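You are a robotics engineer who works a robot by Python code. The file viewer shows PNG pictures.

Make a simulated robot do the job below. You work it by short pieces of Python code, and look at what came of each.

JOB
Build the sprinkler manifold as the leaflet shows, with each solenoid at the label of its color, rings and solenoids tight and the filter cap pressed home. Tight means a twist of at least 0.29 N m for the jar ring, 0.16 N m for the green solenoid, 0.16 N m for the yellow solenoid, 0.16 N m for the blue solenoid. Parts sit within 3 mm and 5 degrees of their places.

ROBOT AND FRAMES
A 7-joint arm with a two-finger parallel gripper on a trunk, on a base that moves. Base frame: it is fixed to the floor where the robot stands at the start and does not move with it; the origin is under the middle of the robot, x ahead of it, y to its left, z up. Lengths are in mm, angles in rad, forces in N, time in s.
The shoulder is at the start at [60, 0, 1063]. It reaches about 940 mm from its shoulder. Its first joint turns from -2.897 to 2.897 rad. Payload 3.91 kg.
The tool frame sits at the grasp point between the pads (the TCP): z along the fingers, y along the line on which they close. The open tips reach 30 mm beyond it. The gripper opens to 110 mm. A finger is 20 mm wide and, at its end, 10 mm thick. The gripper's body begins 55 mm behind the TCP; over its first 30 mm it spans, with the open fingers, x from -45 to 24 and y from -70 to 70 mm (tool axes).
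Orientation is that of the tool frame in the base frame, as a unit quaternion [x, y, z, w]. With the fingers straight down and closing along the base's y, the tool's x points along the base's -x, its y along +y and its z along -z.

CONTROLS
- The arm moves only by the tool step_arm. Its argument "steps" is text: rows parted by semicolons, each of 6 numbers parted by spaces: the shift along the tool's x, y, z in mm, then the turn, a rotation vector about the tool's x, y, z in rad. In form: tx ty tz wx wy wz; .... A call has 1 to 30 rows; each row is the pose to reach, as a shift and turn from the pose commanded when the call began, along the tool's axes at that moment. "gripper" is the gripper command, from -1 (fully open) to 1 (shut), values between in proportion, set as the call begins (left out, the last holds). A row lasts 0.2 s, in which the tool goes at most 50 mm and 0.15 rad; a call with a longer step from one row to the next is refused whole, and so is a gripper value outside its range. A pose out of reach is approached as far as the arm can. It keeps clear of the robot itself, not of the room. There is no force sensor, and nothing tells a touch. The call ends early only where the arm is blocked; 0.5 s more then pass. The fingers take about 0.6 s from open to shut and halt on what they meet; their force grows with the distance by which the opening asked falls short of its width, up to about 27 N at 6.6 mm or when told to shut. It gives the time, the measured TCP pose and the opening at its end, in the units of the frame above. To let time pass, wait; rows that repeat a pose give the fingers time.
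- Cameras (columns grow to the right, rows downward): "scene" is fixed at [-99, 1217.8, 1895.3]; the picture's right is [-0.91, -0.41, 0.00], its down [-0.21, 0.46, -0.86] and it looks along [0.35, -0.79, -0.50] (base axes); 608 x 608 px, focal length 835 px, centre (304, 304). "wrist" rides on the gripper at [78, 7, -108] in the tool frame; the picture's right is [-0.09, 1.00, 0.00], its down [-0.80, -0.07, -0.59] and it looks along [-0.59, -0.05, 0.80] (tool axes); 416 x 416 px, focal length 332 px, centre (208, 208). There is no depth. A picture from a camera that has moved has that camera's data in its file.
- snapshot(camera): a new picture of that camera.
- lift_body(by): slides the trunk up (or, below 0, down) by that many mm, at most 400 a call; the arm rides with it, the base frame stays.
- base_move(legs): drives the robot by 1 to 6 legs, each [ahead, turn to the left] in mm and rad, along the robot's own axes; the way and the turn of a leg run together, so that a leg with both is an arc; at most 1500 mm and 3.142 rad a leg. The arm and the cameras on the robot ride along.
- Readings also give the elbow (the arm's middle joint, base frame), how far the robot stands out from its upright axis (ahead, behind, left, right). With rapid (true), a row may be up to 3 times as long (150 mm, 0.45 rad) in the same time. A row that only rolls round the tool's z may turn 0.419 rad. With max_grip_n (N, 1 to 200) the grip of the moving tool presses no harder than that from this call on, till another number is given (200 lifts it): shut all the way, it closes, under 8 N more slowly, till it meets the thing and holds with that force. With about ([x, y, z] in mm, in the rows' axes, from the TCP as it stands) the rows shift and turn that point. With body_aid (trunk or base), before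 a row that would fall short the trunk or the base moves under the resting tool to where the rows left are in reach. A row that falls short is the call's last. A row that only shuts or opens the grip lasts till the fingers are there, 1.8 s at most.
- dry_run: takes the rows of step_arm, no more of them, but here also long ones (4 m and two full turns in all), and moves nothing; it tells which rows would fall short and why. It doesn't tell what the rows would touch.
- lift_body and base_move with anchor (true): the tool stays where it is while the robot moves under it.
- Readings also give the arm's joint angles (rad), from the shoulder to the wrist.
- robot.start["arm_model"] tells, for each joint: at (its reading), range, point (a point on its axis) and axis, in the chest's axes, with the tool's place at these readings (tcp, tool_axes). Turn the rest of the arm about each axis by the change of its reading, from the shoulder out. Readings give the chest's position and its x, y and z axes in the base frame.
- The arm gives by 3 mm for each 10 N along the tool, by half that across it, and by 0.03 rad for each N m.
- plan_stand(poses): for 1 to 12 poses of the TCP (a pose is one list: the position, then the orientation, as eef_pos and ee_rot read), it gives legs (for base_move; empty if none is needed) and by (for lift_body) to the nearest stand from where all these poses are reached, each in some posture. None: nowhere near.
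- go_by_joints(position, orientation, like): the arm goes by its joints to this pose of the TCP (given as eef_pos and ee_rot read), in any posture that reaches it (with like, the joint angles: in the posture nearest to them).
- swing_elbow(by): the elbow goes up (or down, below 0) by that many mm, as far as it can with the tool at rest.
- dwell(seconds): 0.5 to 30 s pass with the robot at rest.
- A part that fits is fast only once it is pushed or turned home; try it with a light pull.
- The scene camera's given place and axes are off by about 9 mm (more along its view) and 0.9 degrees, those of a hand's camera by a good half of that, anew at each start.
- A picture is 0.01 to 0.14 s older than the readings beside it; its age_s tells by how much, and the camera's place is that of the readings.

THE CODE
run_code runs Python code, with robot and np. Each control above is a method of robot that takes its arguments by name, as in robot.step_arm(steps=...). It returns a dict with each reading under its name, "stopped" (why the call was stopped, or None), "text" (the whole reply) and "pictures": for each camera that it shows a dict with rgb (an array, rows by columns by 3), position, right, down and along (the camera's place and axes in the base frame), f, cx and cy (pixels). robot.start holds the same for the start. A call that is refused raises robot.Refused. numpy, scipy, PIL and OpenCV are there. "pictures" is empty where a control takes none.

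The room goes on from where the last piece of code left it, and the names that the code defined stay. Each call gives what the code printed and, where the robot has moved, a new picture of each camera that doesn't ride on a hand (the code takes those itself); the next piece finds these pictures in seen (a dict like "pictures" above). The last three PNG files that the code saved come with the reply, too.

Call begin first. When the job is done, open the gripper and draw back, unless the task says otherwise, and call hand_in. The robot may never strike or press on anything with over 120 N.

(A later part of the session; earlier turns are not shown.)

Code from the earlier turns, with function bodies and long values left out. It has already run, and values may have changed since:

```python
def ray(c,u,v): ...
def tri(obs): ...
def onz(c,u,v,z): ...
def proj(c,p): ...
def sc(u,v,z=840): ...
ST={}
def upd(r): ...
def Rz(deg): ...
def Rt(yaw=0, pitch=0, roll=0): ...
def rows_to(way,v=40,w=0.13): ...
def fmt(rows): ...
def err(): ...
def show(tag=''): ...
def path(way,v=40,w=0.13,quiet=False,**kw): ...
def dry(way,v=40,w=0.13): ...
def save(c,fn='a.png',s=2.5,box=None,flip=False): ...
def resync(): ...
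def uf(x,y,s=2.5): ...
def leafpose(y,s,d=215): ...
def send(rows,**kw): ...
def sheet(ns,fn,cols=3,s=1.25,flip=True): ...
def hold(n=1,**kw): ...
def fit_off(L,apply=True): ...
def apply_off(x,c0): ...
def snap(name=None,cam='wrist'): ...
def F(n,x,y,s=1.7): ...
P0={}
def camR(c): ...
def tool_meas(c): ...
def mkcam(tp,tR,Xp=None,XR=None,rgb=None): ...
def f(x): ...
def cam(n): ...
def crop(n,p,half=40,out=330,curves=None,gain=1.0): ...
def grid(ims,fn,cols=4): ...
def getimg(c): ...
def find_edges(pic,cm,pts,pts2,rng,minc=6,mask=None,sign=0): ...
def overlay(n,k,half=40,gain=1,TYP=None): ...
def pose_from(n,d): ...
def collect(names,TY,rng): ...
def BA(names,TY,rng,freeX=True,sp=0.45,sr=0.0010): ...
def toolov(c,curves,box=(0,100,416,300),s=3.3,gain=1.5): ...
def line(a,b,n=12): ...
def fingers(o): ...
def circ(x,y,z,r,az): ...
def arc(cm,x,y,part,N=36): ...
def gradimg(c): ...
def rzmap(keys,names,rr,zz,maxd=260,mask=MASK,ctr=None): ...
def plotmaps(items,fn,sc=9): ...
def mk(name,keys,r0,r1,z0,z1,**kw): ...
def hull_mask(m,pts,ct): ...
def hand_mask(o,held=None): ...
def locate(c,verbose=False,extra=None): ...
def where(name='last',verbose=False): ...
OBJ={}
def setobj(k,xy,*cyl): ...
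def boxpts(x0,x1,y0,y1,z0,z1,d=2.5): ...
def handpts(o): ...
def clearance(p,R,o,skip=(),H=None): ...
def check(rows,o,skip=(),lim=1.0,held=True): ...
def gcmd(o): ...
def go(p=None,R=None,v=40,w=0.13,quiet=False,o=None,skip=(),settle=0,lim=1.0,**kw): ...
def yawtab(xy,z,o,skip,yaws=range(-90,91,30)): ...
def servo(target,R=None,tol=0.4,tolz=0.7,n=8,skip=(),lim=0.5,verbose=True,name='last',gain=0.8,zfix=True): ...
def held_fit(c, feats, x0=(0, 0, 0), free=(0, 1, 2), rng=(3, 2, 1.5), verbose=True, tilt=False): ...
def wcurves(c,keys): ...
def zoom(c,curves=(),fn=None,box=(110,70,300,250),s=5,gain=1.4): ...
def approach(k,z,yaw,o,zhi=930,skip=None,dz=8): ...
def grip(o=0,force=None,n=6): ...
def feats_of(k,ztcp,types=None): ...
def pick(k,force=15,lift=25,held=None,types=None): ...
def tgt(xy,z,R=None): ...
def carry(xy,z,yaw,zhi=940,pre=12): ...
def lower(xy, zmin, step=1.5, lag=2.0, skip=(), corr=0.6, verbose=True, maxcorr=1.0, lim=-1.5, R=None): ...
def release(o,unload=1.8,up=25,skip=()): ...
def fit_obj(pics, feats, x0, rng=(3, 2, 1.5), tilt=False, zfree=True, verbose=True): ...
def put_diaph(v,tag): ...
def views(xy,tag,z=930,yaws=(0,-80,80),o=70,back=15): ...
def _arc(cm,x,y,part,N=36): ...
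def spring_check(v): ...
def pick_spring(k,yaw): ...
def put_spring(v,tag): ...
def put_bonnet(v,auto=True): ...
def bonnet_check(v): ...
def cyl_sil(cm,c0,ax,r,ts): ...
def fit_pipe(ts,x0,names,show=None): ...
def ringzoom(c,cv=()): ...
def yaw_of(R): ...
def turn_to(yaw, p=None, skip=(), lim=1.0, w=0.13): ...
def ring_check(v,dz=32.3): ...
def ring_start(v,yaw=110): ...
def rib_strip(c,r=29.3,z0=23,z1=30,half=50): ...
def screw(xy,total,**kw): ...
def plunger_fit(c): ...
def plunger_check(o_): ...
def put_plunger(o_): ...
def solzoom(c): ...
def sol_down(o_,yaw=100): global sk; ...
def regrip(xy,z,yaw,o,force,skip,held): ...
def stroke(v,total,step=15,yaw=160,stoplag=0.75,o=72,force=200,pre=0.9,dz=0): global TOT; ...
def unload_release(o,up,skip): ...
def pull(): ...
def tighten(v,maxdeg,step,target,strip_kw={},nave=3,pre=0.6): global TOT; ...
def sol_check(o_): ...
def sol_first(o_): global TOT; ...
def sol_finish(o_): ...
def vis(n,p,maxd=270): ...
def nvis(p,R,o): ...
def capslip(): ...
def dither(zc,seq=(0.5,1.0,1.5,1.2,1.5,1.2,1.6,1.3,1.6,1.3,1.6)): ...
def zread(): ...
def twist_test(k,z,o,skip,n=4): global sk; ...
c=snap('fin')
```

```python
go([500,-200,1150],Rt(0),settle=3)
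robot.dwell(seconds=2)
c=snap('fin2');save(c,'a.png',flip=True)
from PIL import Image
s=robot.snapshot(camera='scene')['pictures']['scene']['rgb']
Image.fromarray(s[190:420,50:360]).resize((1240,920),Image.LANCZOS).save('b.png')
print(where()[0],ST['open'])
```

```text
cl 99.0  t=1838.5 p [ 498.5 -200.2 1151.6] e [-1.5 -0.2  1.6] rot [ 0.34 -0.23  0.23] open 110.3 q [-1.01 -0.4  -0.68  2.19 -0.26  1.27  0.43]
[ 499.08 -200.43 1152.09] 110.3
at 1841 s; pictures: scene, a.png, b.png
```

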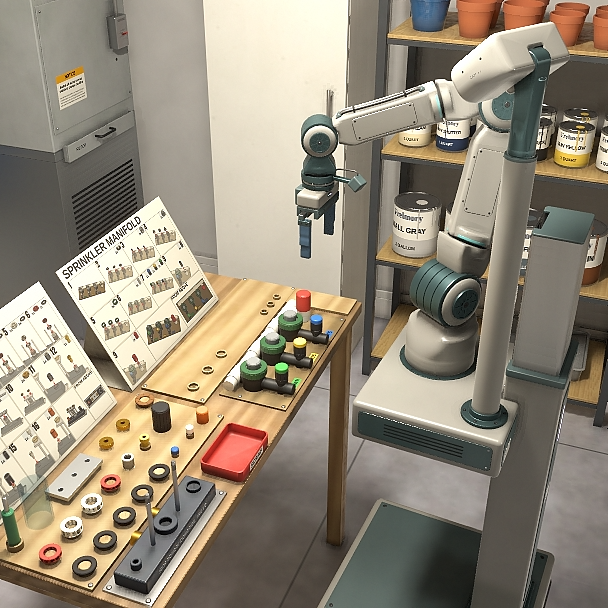

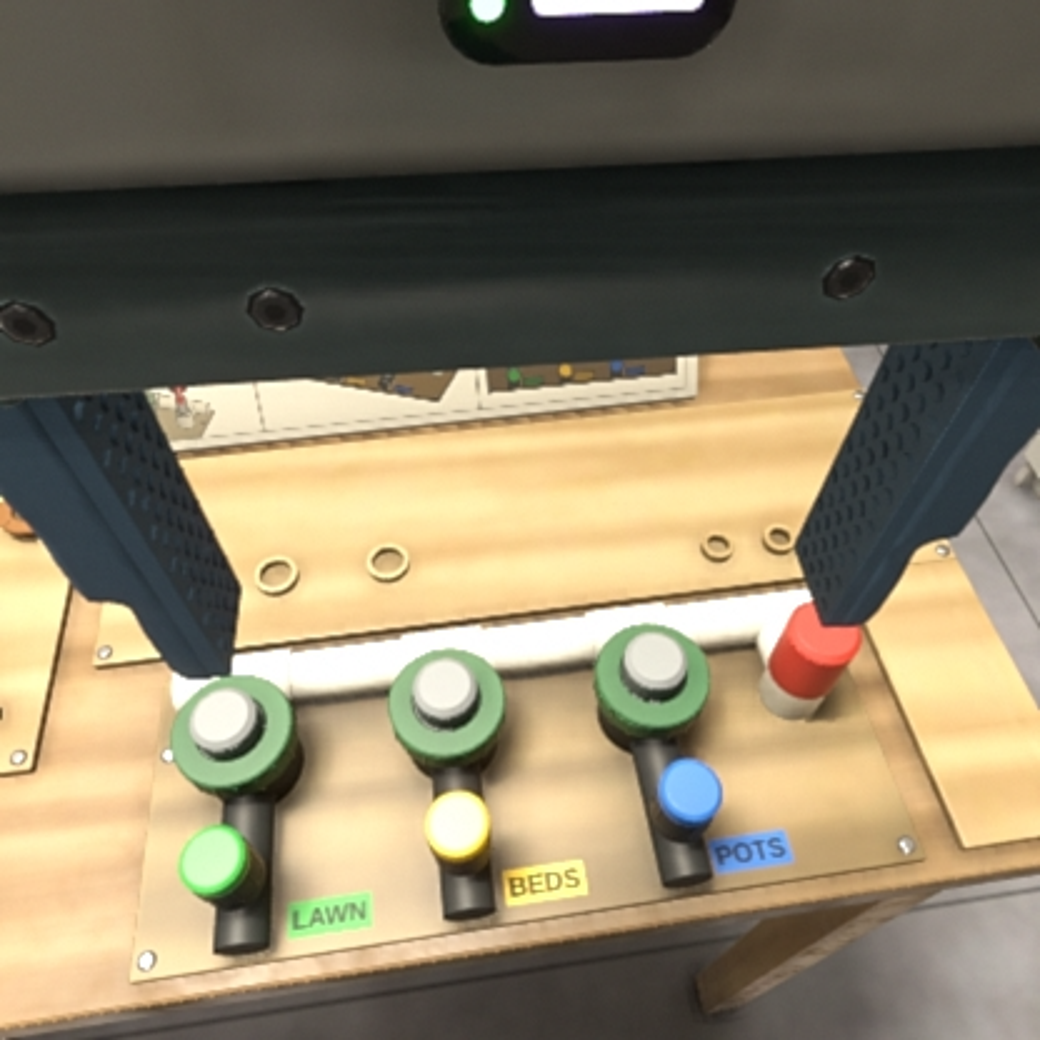

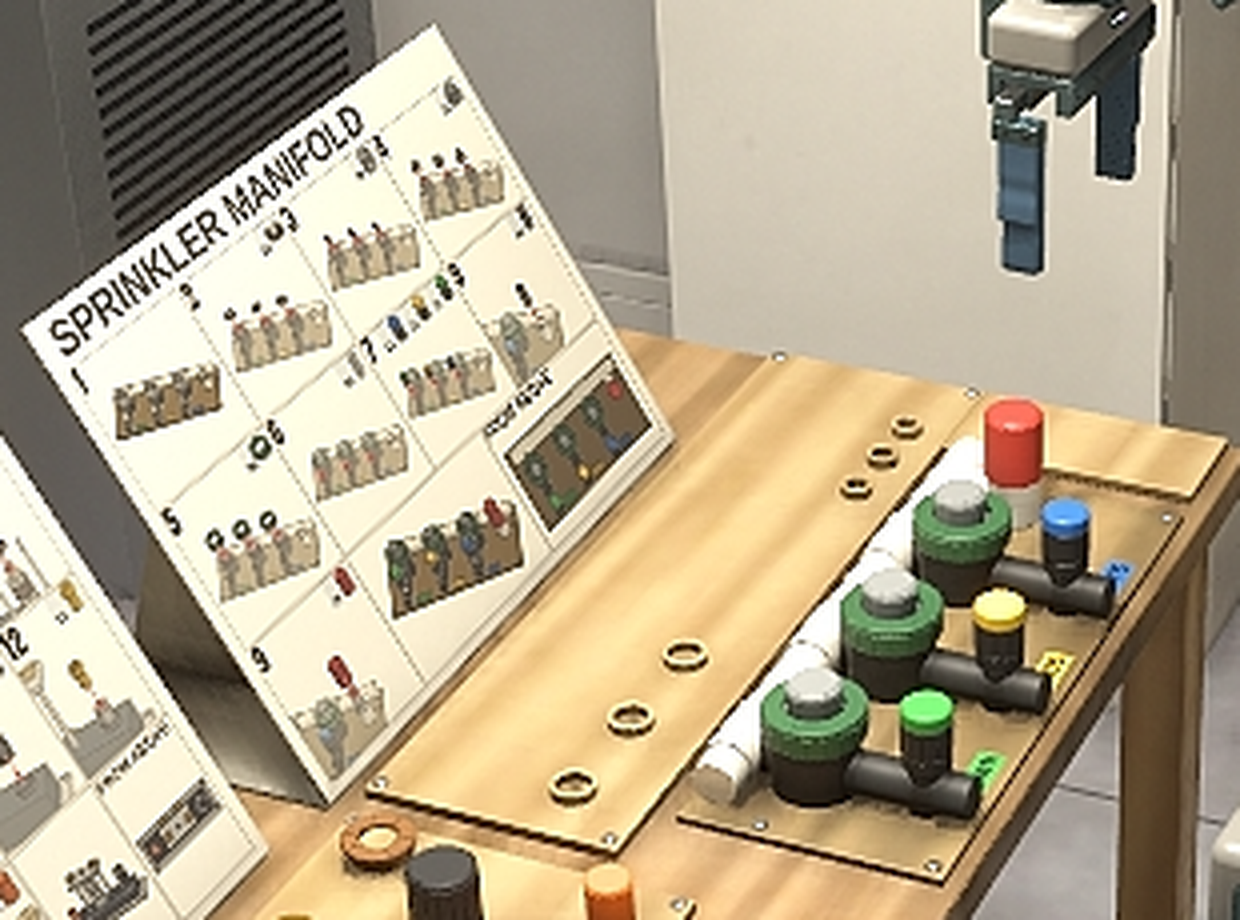

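Request:
hand_in()

```text
Handed in.
```

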